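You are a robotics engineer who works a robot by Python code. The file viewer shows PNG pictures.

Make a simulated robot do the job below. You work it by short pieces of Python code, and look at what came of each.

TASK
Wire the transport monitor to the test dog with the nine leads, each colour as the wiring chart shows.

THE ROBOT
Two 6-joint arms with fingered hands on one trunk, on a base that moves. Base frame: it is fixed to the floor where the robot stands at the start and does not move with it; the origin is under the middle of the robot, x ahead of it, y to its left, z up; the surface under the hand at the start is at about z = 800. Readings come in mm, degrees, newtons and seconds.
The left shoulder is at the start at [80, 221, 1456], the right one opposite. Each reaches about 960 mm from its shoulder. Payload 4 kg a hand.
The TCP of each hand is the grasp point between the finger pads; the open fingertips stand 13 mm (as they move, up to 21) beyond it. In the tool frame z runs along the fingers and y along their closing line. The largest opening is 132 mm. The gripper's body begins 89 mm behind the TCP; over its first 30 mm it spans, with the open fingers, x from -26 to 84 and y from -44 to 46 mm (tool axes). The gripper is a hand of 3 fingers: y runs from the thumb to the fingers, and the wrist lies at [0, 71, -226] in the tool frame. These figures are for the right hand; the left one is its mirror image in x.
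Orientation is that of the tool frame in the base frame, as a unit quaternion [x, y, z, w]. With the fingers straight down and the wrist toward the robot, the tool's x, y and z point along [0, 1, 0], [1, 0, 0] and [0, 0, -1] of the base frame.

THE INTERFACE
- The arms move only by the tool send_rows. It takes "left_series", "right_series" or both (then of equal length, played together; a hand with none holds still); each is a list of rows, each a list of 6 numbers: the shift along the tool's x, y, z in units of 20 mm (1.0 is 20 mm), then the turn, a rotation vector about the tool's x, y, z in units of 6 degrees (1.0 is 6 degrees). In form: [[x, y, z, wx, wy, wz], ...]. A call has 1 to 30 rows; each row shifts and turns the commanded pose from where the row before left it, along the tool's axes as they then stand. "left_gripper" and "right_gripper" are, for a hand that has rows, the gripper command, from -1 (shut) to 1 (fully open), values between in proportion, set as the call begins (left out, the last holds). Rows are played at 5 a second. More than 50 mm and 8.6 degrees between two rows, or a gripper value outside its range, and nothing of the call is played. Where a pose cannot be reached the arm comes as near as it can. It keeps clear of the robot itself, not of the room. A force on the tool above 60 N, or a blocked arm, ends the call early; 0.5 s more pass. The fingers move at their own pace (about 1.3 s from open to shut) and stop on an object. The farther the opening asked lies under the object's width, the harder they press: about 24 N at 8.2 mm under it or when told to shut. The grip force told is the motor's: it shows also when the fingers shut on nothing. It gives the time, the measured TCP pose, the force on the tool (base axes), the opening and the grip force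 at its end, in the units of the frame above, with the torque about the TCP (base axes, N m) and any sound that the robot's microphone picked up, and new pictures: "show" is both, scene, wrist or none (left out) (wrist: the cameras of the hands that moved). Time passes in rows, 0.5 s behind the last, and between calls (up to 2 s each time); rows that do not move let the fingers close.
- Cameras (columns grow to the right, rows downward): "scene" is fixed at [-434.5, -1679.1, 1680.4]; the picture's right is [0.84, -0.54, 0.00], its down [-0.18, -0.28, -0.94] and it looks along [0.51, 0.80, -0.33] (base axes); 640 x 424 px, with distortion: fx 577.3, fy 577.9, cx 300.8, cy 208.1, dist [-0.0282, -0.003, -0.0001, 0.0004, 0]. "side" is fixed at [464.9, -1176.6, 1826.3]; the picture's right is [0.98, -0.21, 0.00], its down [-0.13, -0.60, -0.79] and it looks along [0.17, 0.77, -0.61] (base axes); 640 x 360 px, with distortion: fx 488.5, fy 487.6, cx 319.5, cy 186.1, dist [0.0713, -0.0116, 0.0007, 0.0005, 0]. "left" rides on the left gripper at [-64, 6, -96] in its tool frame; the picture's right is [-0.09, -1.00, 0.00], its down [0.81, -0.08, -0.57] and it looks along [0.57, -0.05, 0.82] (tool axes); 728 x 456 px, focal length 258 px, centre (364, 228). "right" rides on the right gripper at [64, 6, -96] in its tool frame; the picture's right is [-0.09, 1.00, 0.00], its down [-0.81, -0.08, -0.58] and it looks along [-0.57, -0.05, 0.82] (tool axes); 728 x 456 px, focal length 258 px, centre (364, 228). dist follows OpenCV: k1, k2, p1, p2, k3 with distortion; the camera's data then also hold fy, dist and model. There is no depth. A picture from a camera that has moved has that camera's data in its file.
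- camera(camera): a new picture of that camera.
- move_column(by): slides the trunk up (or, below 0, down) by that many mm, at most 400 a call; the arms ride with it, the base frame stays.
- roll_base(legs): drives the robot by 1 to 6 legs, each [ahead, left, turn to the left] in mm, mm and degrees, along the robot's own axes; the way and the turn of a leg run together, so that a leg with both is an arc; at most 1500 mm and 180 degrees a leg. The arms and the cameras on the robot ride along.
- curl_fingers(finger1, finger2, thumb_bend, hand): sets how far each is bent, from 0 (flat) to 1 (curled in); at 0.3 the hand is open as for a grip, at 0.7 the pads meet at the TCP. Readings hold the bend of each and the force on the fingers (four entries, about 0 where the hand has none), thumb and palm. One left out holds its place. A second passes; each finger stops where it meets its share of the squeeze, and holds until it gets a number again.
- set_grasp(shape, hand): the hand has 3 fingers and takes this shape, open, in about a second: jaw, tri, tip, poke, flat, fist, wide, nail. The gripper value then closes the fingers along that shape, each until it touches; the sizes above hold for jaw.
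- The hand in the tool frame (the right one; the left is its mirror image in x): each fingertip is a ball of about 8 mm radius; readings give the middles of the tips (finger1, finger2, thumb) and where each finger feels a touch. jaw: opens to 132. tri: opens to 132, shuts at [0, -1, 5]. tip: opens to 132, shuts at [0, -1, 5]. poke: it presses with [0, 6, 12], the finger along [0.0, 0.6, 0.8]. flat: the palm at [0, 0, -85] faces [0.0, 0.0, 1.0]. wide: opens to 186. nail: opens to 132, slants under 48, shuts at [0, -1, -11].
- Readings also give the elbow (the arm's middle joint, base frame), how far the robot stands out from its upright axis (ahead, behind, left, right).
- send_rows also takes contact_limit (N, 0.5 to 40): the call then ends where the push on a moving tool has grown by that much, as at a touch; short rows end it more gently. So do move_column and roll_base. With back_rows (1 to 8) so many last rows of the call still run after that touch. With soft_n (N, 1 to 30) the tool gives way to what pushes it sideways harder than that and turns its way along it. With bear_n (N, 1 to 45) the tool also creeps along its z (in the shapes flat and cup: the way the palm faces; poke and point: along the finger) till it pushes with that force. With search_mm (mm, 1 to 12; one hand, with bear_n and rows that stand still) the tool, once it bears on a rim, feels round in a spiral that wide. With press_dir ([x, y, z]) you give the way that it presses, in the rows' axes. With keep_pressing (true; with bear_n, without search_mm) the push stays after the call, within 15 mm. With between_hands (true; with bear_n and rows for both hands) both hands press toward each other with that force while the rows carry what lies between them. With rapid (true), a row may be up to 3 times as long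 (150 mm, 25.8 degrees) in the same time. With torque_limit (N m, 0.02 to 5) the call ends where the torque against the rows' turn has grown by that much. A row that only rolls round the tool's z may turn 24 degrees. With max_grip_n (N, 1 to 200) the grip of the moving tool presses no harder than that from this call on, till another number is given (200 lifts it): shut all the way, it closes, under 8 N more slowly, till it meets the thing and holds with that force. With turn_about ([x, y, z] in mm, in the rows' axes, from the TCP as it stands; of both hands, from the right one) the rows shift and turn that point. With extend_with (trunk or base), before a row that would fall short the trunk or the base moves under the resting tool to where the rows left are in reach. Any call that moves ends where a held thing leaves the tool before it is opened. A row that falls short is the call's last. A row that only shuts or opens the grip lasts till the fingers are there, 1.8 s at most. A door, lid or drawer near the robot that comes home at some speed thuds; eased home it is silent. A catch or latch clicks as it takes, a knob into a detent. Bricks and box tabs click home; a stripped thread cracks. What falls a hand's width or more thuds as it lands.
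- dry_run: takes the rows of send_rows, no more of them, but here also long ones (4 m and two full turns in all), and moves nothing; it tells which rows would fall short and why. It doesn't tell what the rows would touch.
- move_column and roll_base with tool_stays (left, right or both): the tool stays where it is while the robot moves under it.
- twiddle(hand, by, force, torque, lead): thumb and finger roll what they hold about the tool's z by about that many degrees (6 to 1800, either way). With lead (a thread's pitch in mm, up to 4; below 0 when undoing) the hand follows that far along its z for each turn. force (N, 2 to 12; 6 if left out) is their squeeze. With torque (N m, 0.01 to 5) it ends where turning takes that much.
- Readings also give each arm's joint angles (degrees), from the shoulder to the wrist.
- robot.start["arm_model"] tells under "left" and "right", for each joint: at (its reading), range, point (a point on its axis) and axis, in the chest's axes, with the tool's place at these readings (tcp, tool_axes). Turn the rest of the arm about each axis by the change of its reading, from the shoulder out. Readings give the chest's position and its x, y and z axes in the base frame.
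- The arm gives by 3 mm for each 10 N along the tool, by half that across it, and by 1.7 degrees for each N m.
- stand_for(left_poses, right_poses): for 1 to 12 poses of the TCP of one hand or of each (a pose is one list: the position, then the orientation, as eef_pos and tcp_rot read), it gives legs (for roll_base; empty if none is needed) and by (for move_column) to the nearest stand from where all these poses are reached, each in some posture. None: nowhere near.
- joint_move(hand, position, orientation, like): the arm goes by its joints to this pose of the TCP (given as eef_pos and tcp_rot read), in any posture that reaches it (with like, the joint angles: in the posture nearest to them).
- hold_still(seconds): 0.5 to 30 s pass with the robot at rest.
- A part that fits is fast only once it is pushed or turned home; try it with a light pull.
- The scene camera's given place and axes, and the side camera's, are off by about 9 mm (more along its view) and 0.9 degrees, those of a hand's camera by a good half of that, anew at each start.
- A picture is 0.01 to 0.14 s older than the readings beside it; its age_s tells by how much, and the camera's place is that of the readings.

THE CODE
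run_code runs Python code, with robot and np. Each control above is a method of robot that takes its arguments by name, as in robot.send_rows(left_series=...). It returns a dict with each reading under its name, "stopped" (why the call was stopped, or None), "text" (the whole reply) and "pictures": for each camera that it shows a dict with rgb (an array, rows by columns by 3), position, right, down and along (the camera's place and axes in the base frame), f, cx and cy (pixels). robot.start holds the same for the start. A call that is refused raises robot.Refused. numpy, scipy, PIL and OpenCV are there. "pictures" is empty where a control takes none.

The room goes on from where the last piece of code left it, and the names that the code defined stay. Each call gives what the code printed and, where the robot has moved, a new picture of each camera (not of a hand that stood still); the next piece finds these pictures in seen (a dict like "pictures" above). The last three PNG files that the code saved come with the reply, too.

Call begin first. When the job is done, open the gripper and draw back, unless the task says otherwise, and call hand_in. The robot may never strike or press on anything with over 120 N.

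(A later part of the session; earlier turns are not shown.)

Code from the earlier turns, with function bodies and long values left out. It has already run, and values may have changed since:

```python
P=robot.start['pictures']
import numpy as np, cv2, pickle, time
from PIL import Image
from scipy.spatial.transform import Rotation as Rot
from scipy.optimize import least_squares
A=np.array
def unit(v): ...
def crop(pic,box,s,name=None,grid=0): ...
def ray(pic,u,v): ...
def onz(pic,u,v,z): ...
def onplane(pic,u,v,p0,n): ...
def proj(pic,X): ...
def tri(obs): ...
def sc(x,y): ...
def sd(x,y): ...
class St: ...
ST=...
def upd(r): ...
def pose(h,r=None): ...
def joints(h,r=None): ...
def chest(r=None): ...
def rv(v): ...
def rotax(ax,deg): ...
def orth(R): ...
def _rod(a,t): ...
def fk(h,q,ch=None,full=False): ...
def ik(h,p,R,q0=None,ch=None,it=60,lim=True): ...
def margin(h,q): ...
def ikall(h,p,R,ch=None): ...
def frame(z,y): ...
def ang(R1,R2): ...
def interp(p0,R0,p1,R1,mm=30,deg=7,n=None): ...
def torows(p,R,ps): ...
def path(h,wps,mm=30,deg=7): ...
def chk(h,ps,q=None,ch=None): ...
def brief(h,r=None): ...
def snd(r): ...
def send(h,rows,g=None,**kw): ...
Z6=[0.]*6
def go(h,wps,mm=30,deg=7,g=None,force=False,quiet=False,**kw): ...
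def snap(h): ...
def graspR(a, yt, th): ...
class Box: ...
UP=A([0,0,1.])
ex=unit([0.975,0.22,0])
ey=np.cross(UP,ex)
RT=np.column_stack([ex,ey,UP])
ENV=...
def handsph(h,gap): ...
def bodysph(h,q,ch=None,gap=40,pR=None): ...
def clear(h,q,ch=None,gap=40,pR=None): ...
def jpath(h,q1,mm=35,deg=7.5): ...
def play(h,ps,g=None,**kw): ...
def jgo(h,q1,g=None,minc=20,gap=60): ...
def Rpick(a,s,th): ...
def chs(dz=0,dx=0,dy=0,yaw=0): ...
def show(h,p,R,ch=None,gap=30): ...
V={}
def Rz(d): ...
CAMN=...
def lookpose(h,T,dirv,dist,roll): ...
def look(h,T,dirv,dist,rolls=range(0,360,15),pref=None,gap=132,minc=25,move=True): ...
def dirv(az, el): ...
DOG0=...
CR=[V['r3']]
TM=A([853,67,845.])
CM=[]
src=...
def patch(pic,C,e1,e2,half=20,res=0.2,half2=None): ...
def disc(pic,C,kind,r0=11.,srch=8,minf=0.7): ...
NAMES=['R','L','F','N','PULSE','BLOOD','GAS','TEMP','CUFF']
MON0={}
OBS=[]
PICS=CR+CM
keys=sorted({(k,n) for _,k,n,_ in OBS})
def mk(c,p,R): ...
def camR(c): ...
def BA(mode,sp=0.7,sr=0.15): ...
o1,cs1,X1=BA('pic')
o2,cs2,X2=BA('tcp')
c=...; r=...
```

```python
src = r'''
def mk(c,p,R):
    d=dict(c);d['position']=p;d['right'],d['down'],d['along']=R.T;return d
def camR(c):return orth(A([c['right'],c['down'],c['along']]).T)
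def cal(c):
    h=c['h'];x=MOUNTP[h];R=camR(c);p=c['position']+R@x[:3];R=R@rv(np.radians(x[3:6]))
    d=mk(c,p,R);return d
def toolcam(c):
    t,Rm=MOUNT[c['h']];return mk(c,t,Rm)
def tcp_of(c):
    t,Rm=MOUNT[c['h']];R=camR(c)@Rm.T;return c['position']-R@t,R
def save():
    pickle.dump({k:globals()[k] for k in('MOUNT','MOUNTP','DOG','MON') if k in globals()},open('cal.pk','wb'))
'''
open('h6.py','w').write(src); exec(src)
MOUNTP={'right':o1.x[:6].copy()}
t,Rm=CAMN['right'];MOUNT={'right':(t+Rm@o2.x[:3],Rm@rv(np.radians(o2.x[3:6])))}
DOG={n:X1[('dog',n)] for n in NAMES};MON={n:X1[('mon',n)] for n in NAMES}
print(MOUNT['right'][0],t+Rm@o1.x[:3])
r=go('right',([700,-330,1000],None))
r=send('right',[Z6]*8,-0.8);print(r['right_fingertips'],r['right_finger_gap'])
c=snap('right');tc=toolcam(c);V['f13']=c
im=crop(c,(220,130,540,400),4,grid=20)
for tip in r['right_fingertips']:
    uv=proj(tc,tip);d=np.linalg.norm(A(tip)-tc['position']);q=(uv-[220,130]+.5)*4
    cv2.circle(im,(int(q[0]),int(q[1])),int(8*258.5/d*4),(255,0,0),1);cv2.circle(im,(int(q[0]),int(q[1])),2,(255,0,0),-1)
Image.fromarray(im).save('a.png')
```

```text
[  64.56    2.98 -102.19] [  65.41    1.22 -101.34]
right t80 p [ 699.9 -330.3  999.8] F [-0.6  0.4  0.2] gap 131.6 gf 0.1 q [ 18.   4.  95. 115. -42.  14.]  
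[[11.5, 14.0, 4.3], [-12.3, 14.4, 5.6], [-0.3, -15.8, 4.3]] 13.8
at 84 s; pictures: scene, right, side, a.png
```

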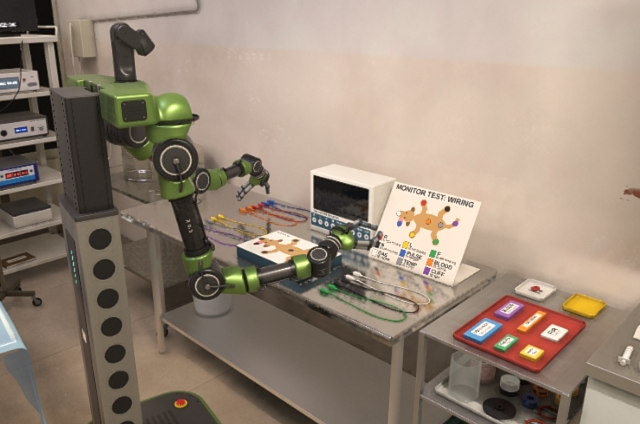

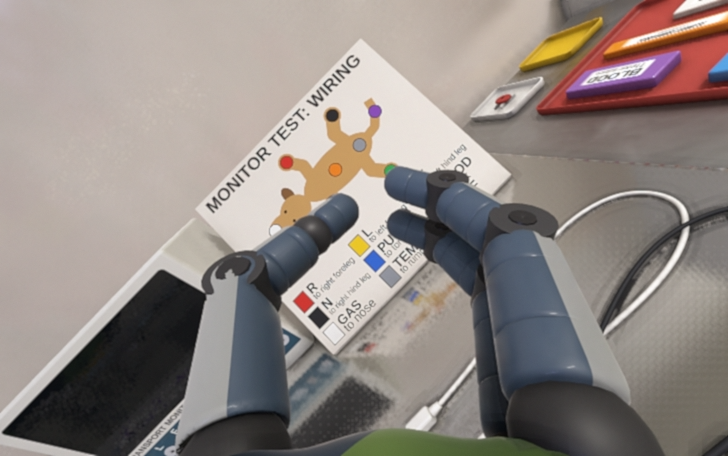

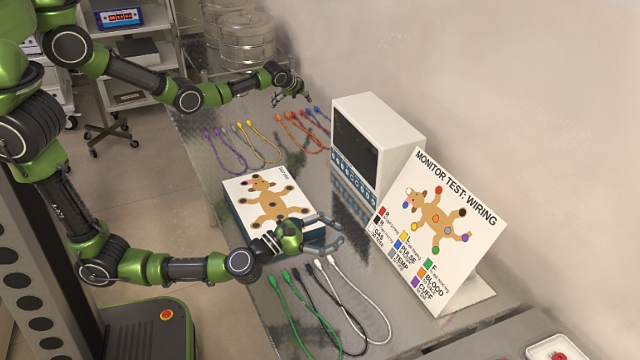

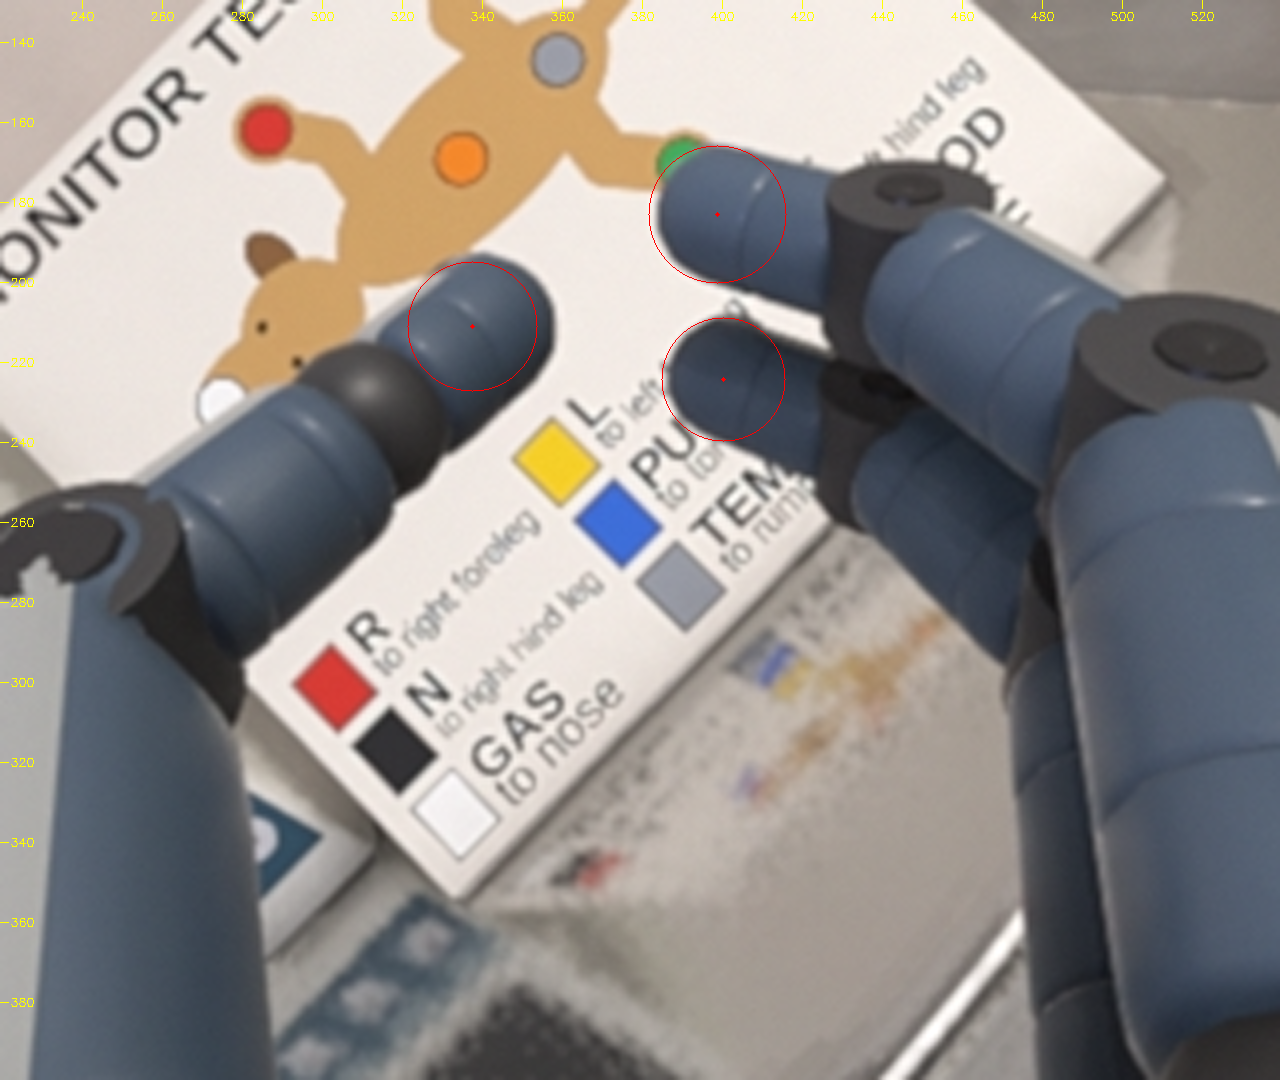

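```python
MOUNT['right'][0][1]=2.3
tc=toolcam(V['f13'])
for n,u,v,x in[('DIP',447,176,21),('PIP',522,217,23),('tIP',313,232,0),('tMCP',238,263,12.5),('tip1',400,183,12),('tip2',402,224.5,-12),('tipT',340,211.5,0)]:
    print(n,onplane(tc,u,v,[x,0,0],A([1.,0,0])))
# rectified view of the right plugs
c=cal(V['r2'])
im=patch(c,A([622,-262,813.]),ex,-ey,110,0.16,half2=40);Image.fromarray(im).save('a.png')
for cc in (CR[2],CR[3],CR[7]):pass
c=cal(CR[7]);ims=[patch(c,DOG[n],-ey,-ex,13,0.1) for n in('R','TEMP','CUFF','BLOOD','PULSE')]
c=cal(CM[1]);ims2=[patch(c,MON[n],-ey,-UP,13,0.1) for n in('N','PULSE','BLOOD','GAS','TEMP')]
Image.fromarray(np.vstack([np.hstack(ims),np.hstack(ims2)])).save('b.png')
```

```text
DIP [ 21.    29.58 -12.54]
PIP [ 23.    40.43 -45.19]
tIP [  0.   -26.01 -11.75]
tMCP [ 12.5  -42.35 -42.53]
tip1 [12.   13.76  3.38]
tip2 [-12.    14.51   5.03]
tipT [  0.   -15.21   3.24]
at 84 s; pictures: a.png, b.png
```

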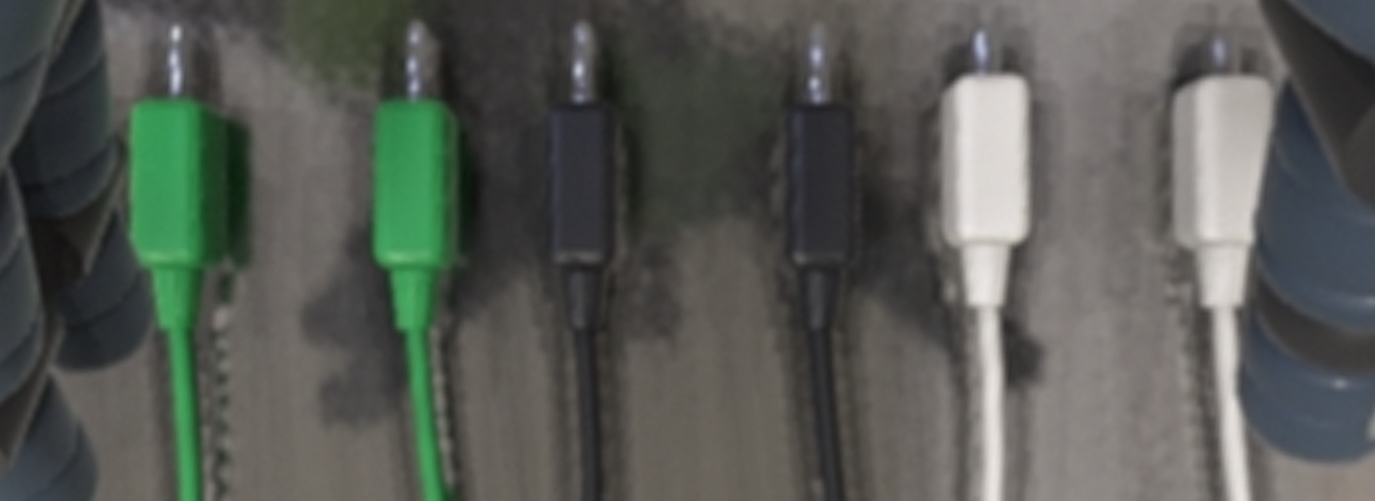

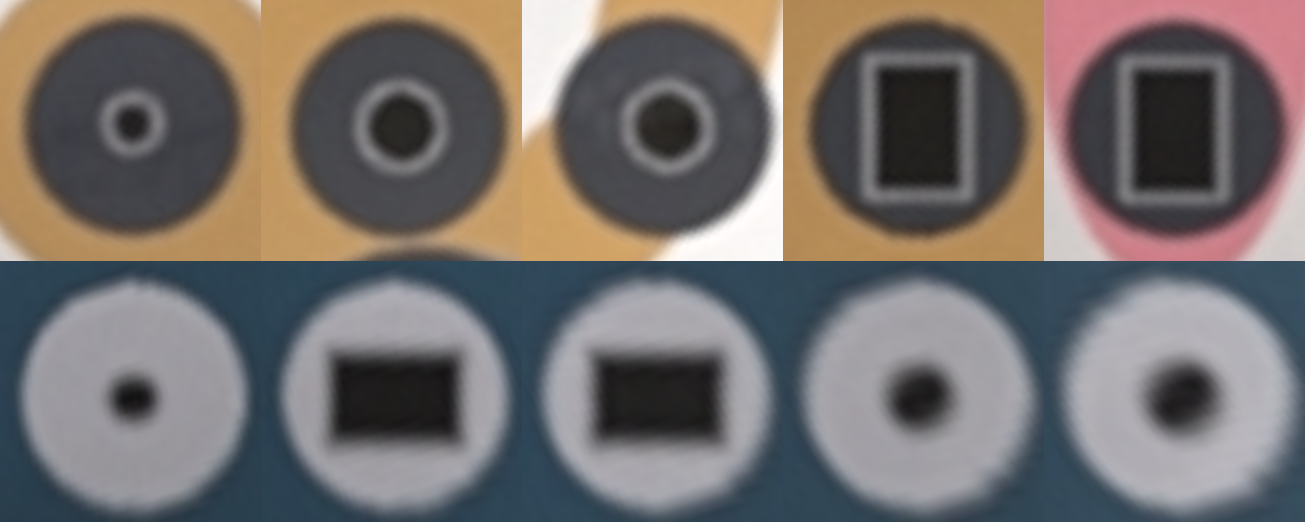

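```python
src = r'''
def handsph(h,gap):
    s=1 if h=='right' else -1
    S=[];g=gap/2+8;k=(gap-13)/119.
    F=A([[g,4.5],[29.6+k*42,-12.5-k*5],[40.4+k*23,-45-k*3],[30,-95]]);T=A([[-g-1,4],[-26-k*45,-11.7-k*4],[-42-k*22,-42.5-k*3],[-30,-95]])
    for x,Q,rr in((12,F,[8,9.5,11.5,13]),(-12,F,[8,9.5,11.5,13]),(0,T,[9,10,13,15])):
        for j,m in((0,3),(1,3),(2,4)):
            for t in np.arange(m)/m: S.append(np.r_[x,Q[j]+(Q[j+1]-Q[j])*t,rr[j]+(rr[j+1]-rr[j])*t])
    for y in(-20,20):S.append([0,y,-115,28])
    S+=[[0,5,-140,40],[0,28,-170,42],[s*66,-8,-105,18],[s*66,20,-105,18],[s*45,6,-115,20]]
    return A(S,float)
O=A([572,0,800.])
def W(u,v,z=0): return O+ex*u+ey*v+UP*z
def TF(X): return (A(X)-O)@RT
def stand(u,v,yaw,z):
    R=Rz(np.degrees(np.arctan2(ex[1],ex[0]))+yaw);p=W(u,v);p[2]=z
    return p+R@A([6.,4,0]),R
def toolR(a,u,th,s):
    a=unit(a);u=unit(u-a*(a@u));z=-u*np.cos(np.radians(th))+a*np.sin(np.radians(th));return frame(z,s*np.cross(a,u))
'''
open('h7.py','w').write(src); exec(src)
print('robot in table frame',TF([-2.7,-3.7,0]))
def short(h,p,R,ch):
    o=[]
    for q in ikall(h,A(p,float),R,ch):
        c=clear(h,q,ch,15);X,nm=bodysph(h,q,ch,15);m=[i for i,n in enumerate(nm) if n!='hand']
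        ca=min((b.d(X[m,:3])-X[m,3]).min() for b in ENV)
        o.append(str(q.round(0).astype(int).tolist())+'c%d'%ca)
    return ' '.join(o)
for z in(1320,1420):
  for vb in(-500,-250,0,200):
    ch=stand(-560,vb,0,z);print('z',z,'vb',vb)
    print('  pick',short('right',W(-60,-270,12),toolR(ey,UP,15,-1),ch))
    print('  mon ',short('right',MON['N']-ex*20,toolR(ex,UP,15,-1),ch))
    print('  dog ',short('right',DOG['TEMP']+UP*20,toolR(-UP,-ex,15,-1),ch))
```

```text
robot in table frame [-561.42  122.89 -800.  ]
z 1320 vb -500
  pick [-48, 23, 80, -22, -67, -124]c130 [-48, 23, 80, 158, 67, 56]c130
  mon  
  dog  
z 1320 vb -250
  pick [-22, 0, 110, -3, -68, -153]c130
  mon  
  dog  [-51, 7, 84, -40, -16, 140]c35 [-51, 7, 84, 140, 16, -39]c35
z 1320 vb 0
  pick [18, -1, 111, -157, 75, -11]c130 [18, -1, 111, 23, -75, 169]c130
  mon  
  dog  [-17, -16, 107, -120, 27, -143]c35 [-17, -16, 107, 60, -27, 37]c35
z 1320 vb 200
  pick [42, 14, 93, -145, 83, -33]c130 [42, 14, 93, 35, -83, 147]c130
  mon  
  dog  [24, -14, 106, 76, -66, 17]c35 [24, -14, 106, -104, 66, -163]c35
z 1420 vb -500
  pick [-48, 23, 63, -26, -51, -116]c130 [-48, 23, 63, 154, 51, 64]c130
  mon  
  dog  
z 1420 vb -250
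  pick [-22, -1, 95, -4, -52, -151]c130
  mon  
  dog  [-52, 11, 61, -120, -12, -138]c35 [-52, 11, 61, 60, 12, 42]c35
z 1420 vb 0
  pick [18, -3, 96, -154, 60, -19]c130 [18, -3, 96, 26, -60, 161]c130
  mon  
  dog  [-17, -12, 87, 96, -23, -2]c35
z 1420 vb 200
  pick [42, 13, 77, -142, 70, -43]c130 [42, 13, 77, 38, -70, 137]c130
  mon  
  dog  [24, -11, 86, 84, -63, -1]c35
at 84 s; pictures: none, as the robot has not moved
```

```python
c=cal(V['r1']);print('front',TF(onz(c,510,60,800)),TF(onz(c,511,240,800)))
c=V['l1'];print('front L',TF(onz(c,120,20,800)),TF(onz(c,120,140,800)),'back',TF(onz(c,627,20,800)),TF(onz(c,617,280,800)))
c=cal(V['r0']);print('right edge',TF(onz(c,335,370,800)),TF(onz(c,400,361,800)))
print('loops',[TF(onz(cal(V['r1']),u,v,803)) for u,v in((320,12),(370,4))],[TF(onz(V['l1'],u,v,803)) for u,v in((225,403),(290,402),(340,389),(470,395),(515,392))])
S1=snap('scene');D1=snap('side')
a=crop(S1,(60,270,440,424),3,grid=20);b=crop(D1,(0,200,380,360),3,grid=20)
Image.fromarray(np.vstack([a,b])).save('a.png')
print(robot.stand_for(right_poses=[list(MON['N']-ex*20)+list(Rot.from_matrix(toolR(ex,UP,15,-1)).as_quat())])['text'])
```

```text
front [-158.26 -457.35    0.  ] [-153.71 -232.14    0.  ]
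front L [-159.04  723.46    0.  ] [-158.93  578.65    0.  ] back [498.73 765.84   0.  ] [495.04 407.73   0.  ]
right edge [-154.09 -570.21    0.  ] [  -5.1  -578.57    0.  ]
loops [array([  79.27, -540.3 ,    3.  ]), array([  13.39, -543.04,    3.  ])] [array([-31.26, 252.63,   3.  ]), array([ 49.28, 251.51,   3.  ]), array([112.79, 266.61,   3.  ]), array([286.19, 253.92,   3.  ]), array([348.8 , 256.27,   3.  ])]
legs: [[150.0, 150.0, 0.0], [0.0, 0.0, 15.0]]
by: 0.0
at 84 s; pictures: scene, side, a.png
```

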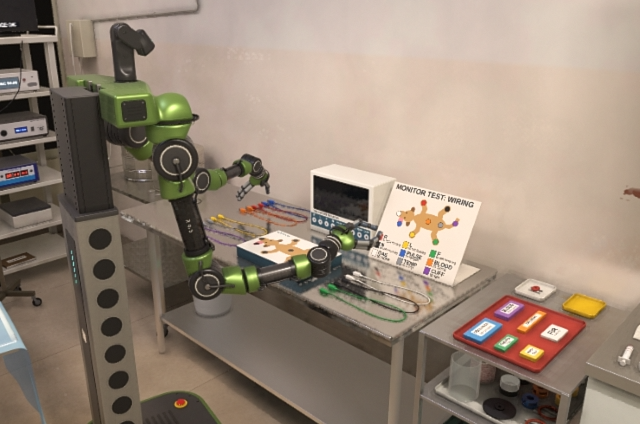

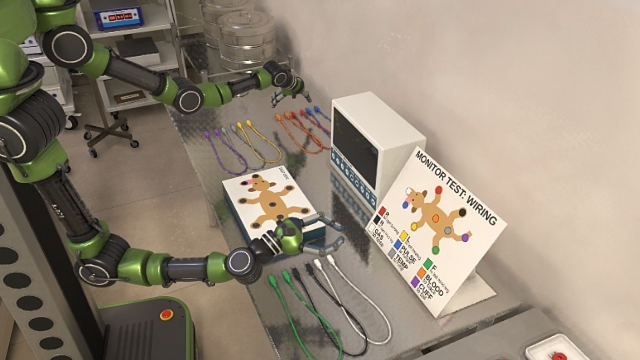

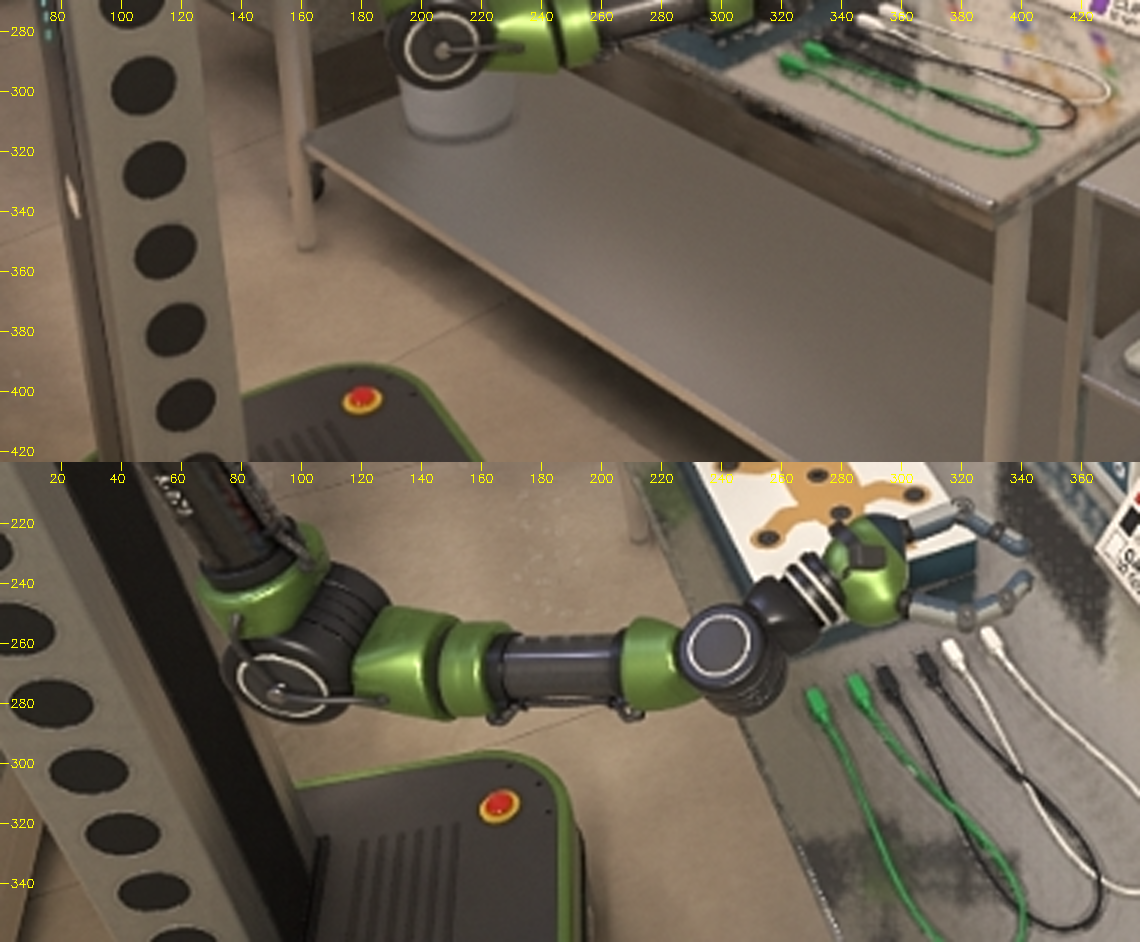

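```python
X,e=tri([(S1,180.5,402.5),(D1,166,314.5)]);print('estop',X,e)
zb=X[2]-15
print('base front',onz(D1,189,330,zb),onz(D1,189,355,zb),onz(S1,215,415,zb),'left side',onz(D1,130,302,zb))
print('leg foot',TF(onz(S1,162,352,0)),TF(onz(D1,213,226,0)))
for u,v in((161,318),(240,372),(315,423)):
    print('shelf edge if u=-140',TF(onplane(S1,u,v,W(-140,0),ex))+[0,0,800])
print('table corner',TF(onz(S1,391,338,800)))
for u,v in((414,330),(422,322)):print('cart',TF(onz(S1,u,v,750)))
```

```text
estop [151.63 107.84 268.12] [3.85, 3.76]
base front [226.95  44.6  253.12] [226.92 -63.54 253.12] [241.71 -30.17 253.12] left side [  0.06 232.01 253.12]
leg foot [ -42.93  885.23 -800.  ] [ -48.07  935.45 -800.  ]
shelf edge if u=-140 [-140.    693.93  317.5 ]
shelf edge if u=-140 [-140.    123.41  307.08]
shelf edge if u=-140 [-140.   -287.    299.37]
table corner [-174.07 -607.2     0.  ]
cart [ -21.66 -584.33  -50.  ]
cart [  35.38 -575.21  -50.  ]
at 84 s; pictures: none, as the robot has not moved
```

```python
ENV[0]=Box('table',W(170,170,-20),RT,[330,750,20]);ENV[1]=Box('dog',W(5,5,21),RT,[112,170,21.4]);ENV[2]=Box('mon',W(289.4+75,15.5,126),RT,[75,160,126])
c=cal(CR[2])
print('dog corners',[TF(onz(c,u,v,842.4)) for u,v in((131,3),(551,130),(473,388),(57,272))])
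qp=[25,-5,135,0,-40,140];print(fk('left',qp,full=True)[0],fk('left',qp,full=True)[2])
r=jgo('left',qp,g=-0.7)
for ub,vb,z in[(-620,-30,1320),(-620,50,1320),(-680,0,1320),(-620,0,1380)]:
    ch=stand(ub,vb,0,z);print(ub,vb,z)
    print('  pick',short('right',W(50,-268,12),toolR(ey,UP,15,-1),ch))
    for az in(0,25):print('  dog ',az,short('right',DOG['N']+UP*20,toolR(-UP,-(Rz(az)@ex),15,-1),ch))
for ub,vb,z in[(-430,-200,1320),(-430,0,1250),(-430,150,1320),(-430,250,1320)]:
    ch=stand(ub,vb,0,z);print(ub,vb,z)
    print('  pick',short('right',W(12,-268,12),toolR(ey,UP,15,-1),ch))
    print('  mon ',short('right',MON['N']-ex*20,toolR(ex,UP,15,-1),ch))
```

```text
dog corners [array([112.34, 186.46,  42.4 ]), array([ 112.5 , -151.89,   42.4 ]), array([ -96.53, -153.28,   42.4 ]), array([-103.87,  183.56,   42.4 ])]
[ 515.16  489.46 1062.  ] [[  77.5   220.95 1420.88]
 [  77.62  220.9  1317.17]
 [  82.72  223.07  940.32]
 [ 180.74  268.81  981.71]
 [ 341.97  344.14 1131.4 ]
 [ 405.38  373.75 1131.48]]
left t87 p [ 520.8  487.5 1057.3] F [-0.3  0.2 -0.2] gap 19.1 gf 0.0 q [ 25.  -5. 135.   0. -40. 139.]  
-620 -30 1320
  pick [9, 23, 80, -161, 65, -5]c130
  dog  0 [-15, 6, 85, -117, 29, -146]c16 [-15, 6, 85, 63, -29, 34]c16
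  dog  25 [-3, 12, 78, 77, -64, 15]c16 [-3, 12, 78, -103, 64, -165]c16
-620 50 1320
  pick [17, 26, 75, -156, 66, -14]c130 [17, 26, 75, 24, -66, 166]c130
  dog  0 [-4, 4, 88, 69, -39, 27]c16 [-4, 4, 88, -111, 39, -153]c16
  dog  25 [7, 12, 77, 78, -73, 13]c16 [7, 12, 77, -102, 73, -167]c16
-680 0 1320
  pick [11, 35, 61, -159, 59, -10]c130 [11, 35, 61, 21, -59, 170]c130
  dog  0 [-10, 14, 74, 71, -33, 25]c16 [-10, 14, 74, -109, 33, -155]c16
  dog  25 [1, 22, 63, 80, -66, 9]c16 [1, 22, 63, -100, 66, -171]c16
-620 0 1380
  pick [12, 24, 68, -157, 56, -13]c130 [12, 24, 68, 23, -56, 167]c130
  dog  0 [-11, 6, 74, 83, -30, 12]c16 [-11, 6, 74, -97, 30, -168]c16
  dog  25 [1, 14, 65, 82, -65, 2]c16
-430 -200 1320
  pick [-17, -10, 121, 0, -68, -157]c119
  mon  
-430 0 1250
  pick [21, -5, 128, 24, -88, 172]c67 [21, -5, 129, -156, 88, -8]c67
  mon  [-31, 50, 51, -43, -107, -64]c16 [-31, 50, 51, 137, 107, 116]c16
-430 150 1320
  pick [42, 3, 108, -145, 86, -31]c95 [42, 3, 107, 35, -86, 149]c95
  mon  [-19, 35, 66, -43, -99, -74]c16 [-19, 35, 66, 137, 99, 106]c16
-430 250 1320
  pick [51, 13, 94, -142, 89, -40]c87 [51, 13, 94, 38, -89, 140]c87
  mon  [-9, 31, 73, -42, -95, -83]c16 [-9, 31, 73, 138, 95, 97]c16
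at 87 s; pictures: scene, left, side
```

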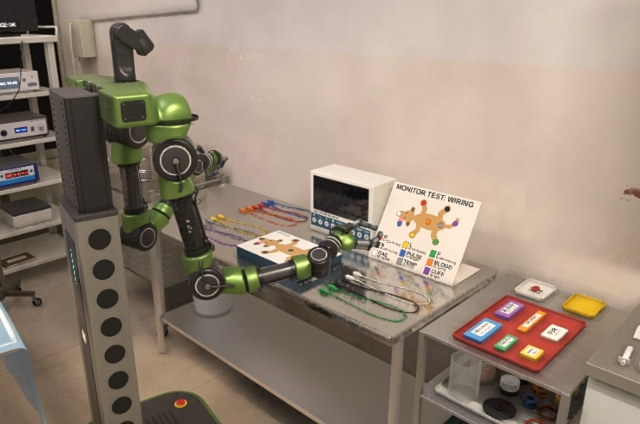

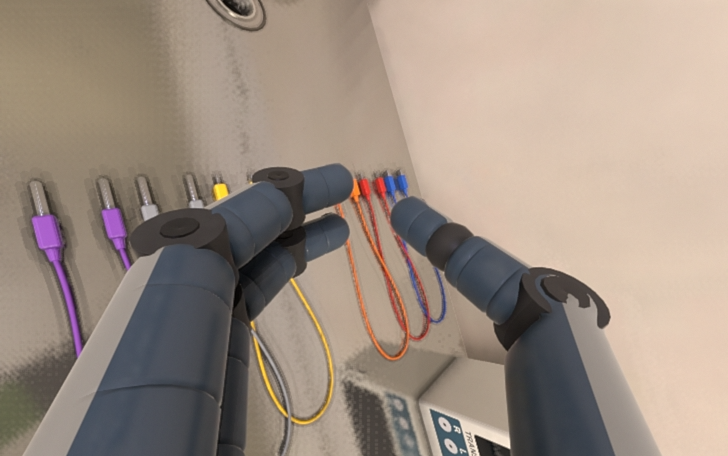

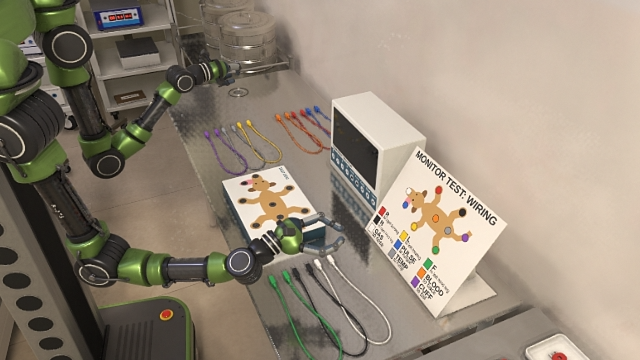

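```python
def refit(pic,pts):
    R0=camR(pic)
    def cam(x):return mk(pic,pic['position']+x[:3],R0@rv(np.radians(x[3:])))
    o=least_squares(lambda x:np.r_[np.ravel([(proj(cam(x),X)-uv)/0.4 for X,uv in pts]),x[:3]/9,x[3:]/0.9],np.zeros(6))
    print(o.x,np.abs(o.fun[:-6]).max()*.4);return cam(o.x)
dp=[(DOG[n],A(sd(*uv)[1:])) for n,uv in dict(GAS=(262,385),PULSE=(217,413),R=(399,432),L=(212,484),BLOOD=(330,498),TEMP=(361,547),N=(459,523),F=(262,581),CUFF=(425,593)).items()]+[(MON['R'],A(sd(573,303)[1:])),(MON['CUFF'],A(sd(733,492)[1:]))]
sp=[(DOG[n],A(sc(*uv)[1:])) for n,uv in dict(GAS=(368,356),PULSE=(347,374),R=(502,362),L=(379,409),BLOOD=(484,402),TEMP=(533,421),N=(598,398),F=(474,447),CUFF=(606,433)).items()]+[(MON['R'],A(sc(577,279)[1:])),(MON['CUFF'],A(sc(786,349)[1:]))]
FIX={'side':refit(P['side'],dp),'scene':refit(P['scene'],sp)}
def fsnap(n):
    c=snap(n);d=dict(FIX[n]);d['rgb']=c['rgb'];return d
S1=fsnap('scene');D1=fsnap('side')
p,R,pts,axs=fk('right',joints('right'),full=True);off=pose('right')[0]-p;pts=pts+off
ims=[]
for c in(S1,D1):
    uv=proj(c,pts[4]);x0,y0=int(uv[0]-50),int(uv[1]-45);im=crop(c,(x0,y0,x0+120,y0+90),6)
    e1=unit(np.cross(axs[4],axs[3]));e2=np.cross(axs[4],e1)
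    for s in(-55,55):
        Q=A([pts[4]+axs[4]*s+40*(e1*np.cos(t)+e2*np.sin(t)) for t in np.linspace(0,6.283,30)])
        cv2.polylines(im,[((proj(c,Q)-[x0,y0]+.5)*6).astype(np.int32)],False,(255,0,0),1)
    ims.append(im)
Image.fromarray(np.hstack(ims)).save('a.png')
print('blue table corner',TF(onz(S1,28,345,850)),TF(onz(S1,28,345,750)),'drum',tri([(S1,171,150),(D1,245,18)]))
```

```text
[  3.52  12.85 -10.69  -0.05   0.09  -0.38] 0.5515124487666867
[ 1.78  0.51 -2.99  0.42 -0.43  0.3 ] 0.35158416533045056
blue table corner [-935.73   26.46   50.  ] [-885.72  200.83  -50.  ] drum (array([ 634.04, 1386.26,  944.03]), [0.42, 0.49])
at 87 s; pictures: a.png
```

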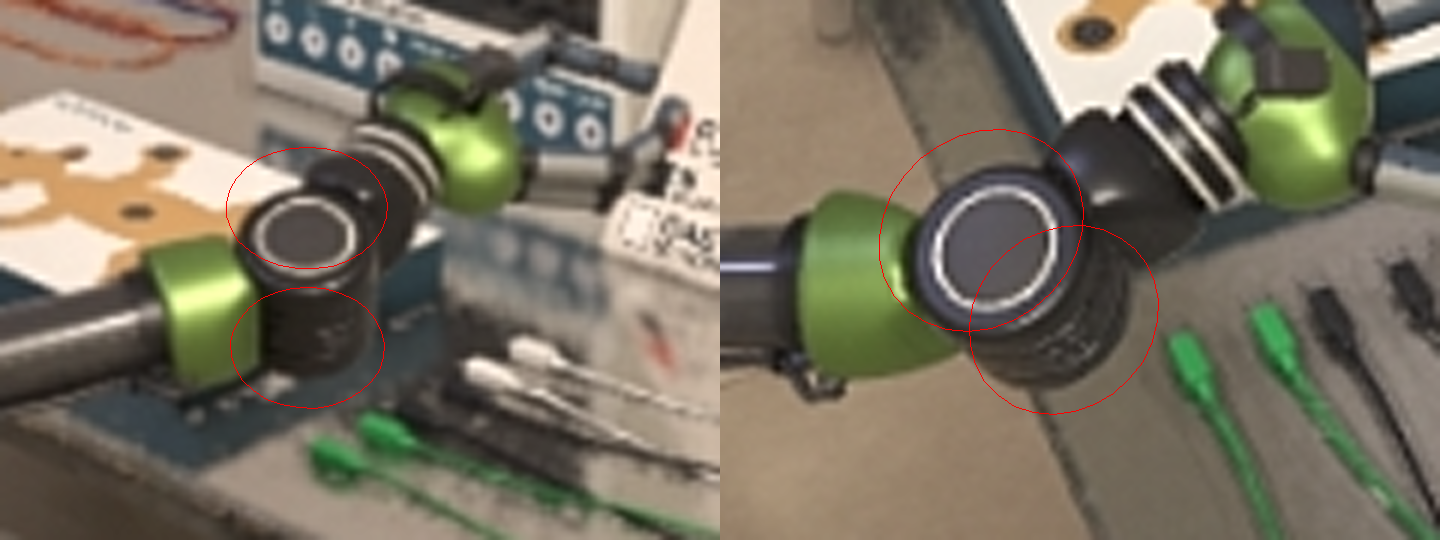

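```python
src = r'''
TYAW=np.degrees(np.arctan2(ex[1],ex[0]))
def where():
    x,y,hd=ST.r['robot x, y, heading'];t=TF([x,y,0]);return t[0],t[1],hd-TYAW
def drive(u,v,yaw=0,**kw):
    assert -625<=u<=-415 and -350<=v<=760
    u0,v0,y0=where();legs=[]
    if abs(yaw-y0)>1.0:legs.append([0,0,float(yaw-y0)]);y0=yaw
    d=Rz(-y0)@A([u-u0,v-v0,0])
    if np.linalg.norm(d)>5:legs.append([float(d[0]),float(d[1]),0])
    if legs:
        r=upd(robot.roll_base(legs=legs,**kw));print('base',A(where()),r['stopped'] or '',snd(r));return r
def trunk(z):
    d=z-chest()[0][2]
    if abs(d)>5:
        r=upd(robot.move_column(by=float(d)))
        if r['stopped']:print(r['stopped'])
def bodysph(h,q,ch=None,gap=40,pR=None):
    p,R,pts,axs=fk(h,q,ch,True)
    off=A([4.5,-0.5,-3.7]);p=p+off;pts=pts+off
    if pR is not None:p,R=pR
    H=handsph(h,gap);X=[np.c_[H[:,:3]@R.T+p,H[:,3]]];nm=['hand']*len(H)
    X.append([np.r_[pts[5],36]]);nm.append('wrist')
    for a,b,ra,n in((pts[4],pts[3],50,'fore'),(pts[3],pts[2],60,'elbow'),(pts[2],pts[1],62,'upper')):
        for t in np.linspace(0,1,5):X.append([np.r_[a+(b-a)*t,ra]]);nm.append(n)
    return np.vstack(X),nm
def solve(h,p,R,seed,ch=None):
    q,e=ik(h,A(p,float),R,seed,ch)
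    if e>1:raise RuntimeError('no ik %s %.1f'%(q,e))
    return q
QA=[17,20,85,24,-70,160];QB=[-25,10,100,-10,-70,-145];QD=[-4,4,88,69,-39,27];QM=[-15,33,70,-42,-95,-80]
def still(t=0.5):return upd(robot.hold_still(seconds=t))
def gcmd(gap):return float(np.clip((gap-0.6)/66.-1,-1,1))
'''
open('h8.py','w').write(src); exec(src)
qp=[25,10,140,0,20,140];print(fk('left',qp)[0])
r=jgo('left',qp)
r=go('right',([640,-330,1030],None))
drive(-570,90,0)
q=solve('right',W(50,-268,70),toolR(ey,UP,0,-1),QA);print(q)
r=jgo('right',q,g=gcmd(40))
print(ST.r['stands out'])
```

```text
[ 424.82  447.44 1435.27]
left t90 p [ 428.4  449.2 1433.1] F [ 0.   0.6 -0.1] gap 20.2 gf 0.1 q [ 25.  10. 140.   1.  20. 139.]  
right t91 p [ 639.9 -331.1 1029.6] F [ 0.2  0.  -0.1] gap 13.8 gf 0.0 q [ 21.  -5. 108. 108. -43.  24.]  
base [-566.11   93.91   -0.02]  
[ 16.6   20.13  96.01  10.85 -77.69 164.73]
right t98 p [ 684.5 -248.7  867.7] F [0.8 0.4 0.7] gap 39.9 gf 0.1 q [ 17.  20.  96.  11. -78. 165.]  
[689.0, 290.0, 485.0, 449.0]
at 98 s; pictures: scene, right, left, side
```

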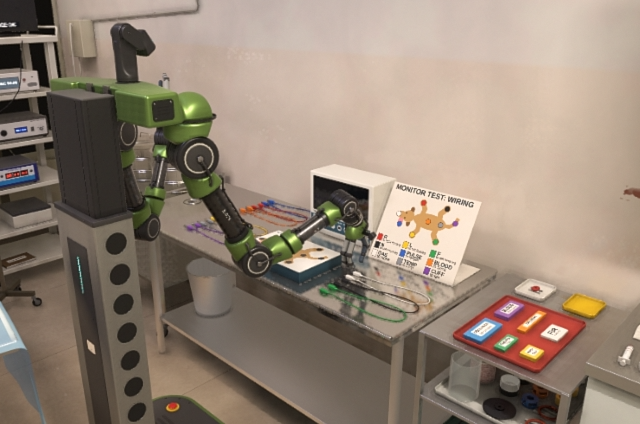

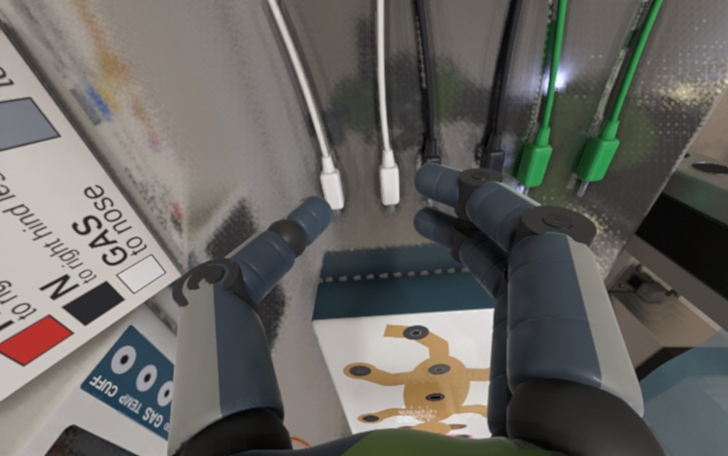

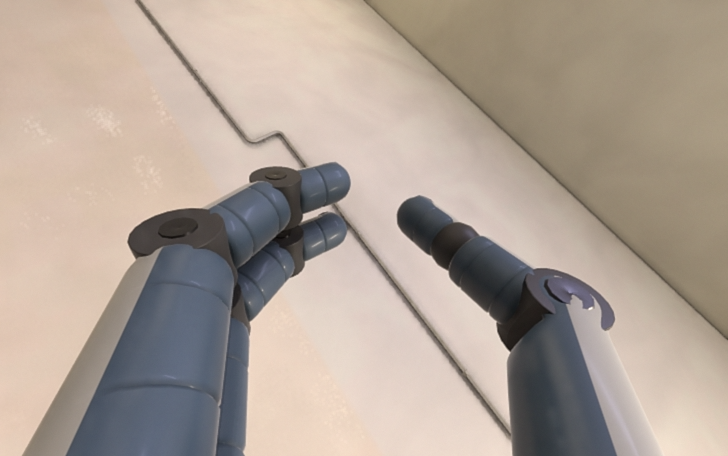

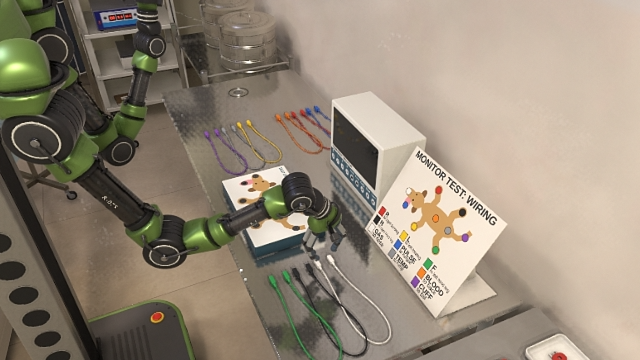

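```python
h='right'
R0=toolR(ey,UP,0,-1)
r=go(h,[(W(175,-268,70),R0),(W(175,-268,24),R0)],g=gcmd(20))
r=go(h,(W(175,-268,6),R0),mm=1.0,contact_limit=3)
print(r['text'][-1500:])
c=cal(snap(h));print('tcp z by reading',pose(h)[0][2],'by cam',tcp_of(c)[0][2])
r=go(h,(W(175,-268,70),R0))
PV=[]
for u,v,z,th in[(60,-268,45,0),(10,-268,45,15),(-30,-268,45,-20),(70,-268,45,-35)]:
    r=go(h,(W(u,v,z),Rz(3)@toolR(ey,UP,th,-1)),g=gcmd(110),quiet=True);still();PV.append(snap(h))
```

```text
right t100 p [ 800.8 -222.3  823.1] F [ 0.3  0.  -0.1] gap 19.1 gf 0.1 q [ 13.  38.  59.  10. -59. 164.]  
right t103 p [ 800.1 -223.4  814.4] F [-0.4  0.1  0. ] gap 19.5 gf 0.0 q [ 13.  38.  58.  10. -57. 164.] STOP:stopped in row 13 (right hand): the force on the tool changed by as much as was asked; the commanded pose now lies on the row's line, as far along as the tool got 
clock: 103.1
left_eef_pos: [319.8, 498.0, 1434.8]
left_tcp_rot: [-0.397, 0.092, -0.079, 0.91]
left_wrist_force: [0.2, 0.9, 0.5]
left_ft_torque: [-0.02, 0.01, 0.01]
left_finger_gap: 20.2
left_grasp_force: 0.0
left_shape: jaw
left_bend: [0.64, 0.64, 0.64]
left_finger forces: [0.0, 0.1, 0.0, 0.0, 0.0, 0.0]
left_fingertips: [[-11.4, 18.3, 4.8], [12.2, 18.1, 4.8], [-0.2, -19.3, 4.6]]
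left_joint angles: [25.2, 9.9, 0.0, 140.2, 1.1, 20.2, 139.1]
left_elbow: [113.0, 261.0, 951.4]
right_eef_pos: [800.1, -223.4, 814.4]
right_tcp_rot: [0.781, -0.624, -0.001, 0.001]
right_wrist_force: [-0.4, 0.1, 0.0]
right_ft_torque: [0.0, -0.05, 0.03]
right_finger_gap: 19.5
right_grasp_force: 0.0
right_shape: jaw
right_bend: [0.64, 0.65, 0.64]
right_finger forces: [0.1, 0.0, 0.1, 0.1, 0.6, 0.0]
right_fingertips: [[11.8, 17.3, 4.8], [-12.4, 16.7, 4.5], [-0.3, -18.4, 3.2]]
right_touch: [-, -, [1.0, -20.0, 14.5]]
right_joint angles: [13.3, 37.9, 0.0, 58.2, 10.2, -57.3, 164.2]
right_elbow: [386.8, -235.2, 1045.6]
right joints allow a turn about the tool's z of: [0.0, -60.0]
trunk travel left (down, up): [-570.0, 270.0]
robot x, y, heading: [-0.9, -32.9, 12.7]
stands out: [803.0, 290.0, 485.0, 448.0]
chest position: [2.3, -33.2, 1316.1]
chest axes: [[0.9757, 0.2189, -0.0027], [-0.2189, 0.9758, 0.0], [0.0027, 0.0006, 1.0]]
stopped in row 13 (right hand): the force on the tool changed by as much as was asked; the commanded pose now lies on the row's line, as far along as the tool got
tcp z by reading 814.4 by cam 812.3990804979176
right t104 p [ 802.8 -222.6  870.8] F [-0.7  0.2 -0.5] gap 19.4 gf 0.0 q [ 13.  39.  66.   9. -66. 166.]
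at 112 s; pictures: scene, right, side
```

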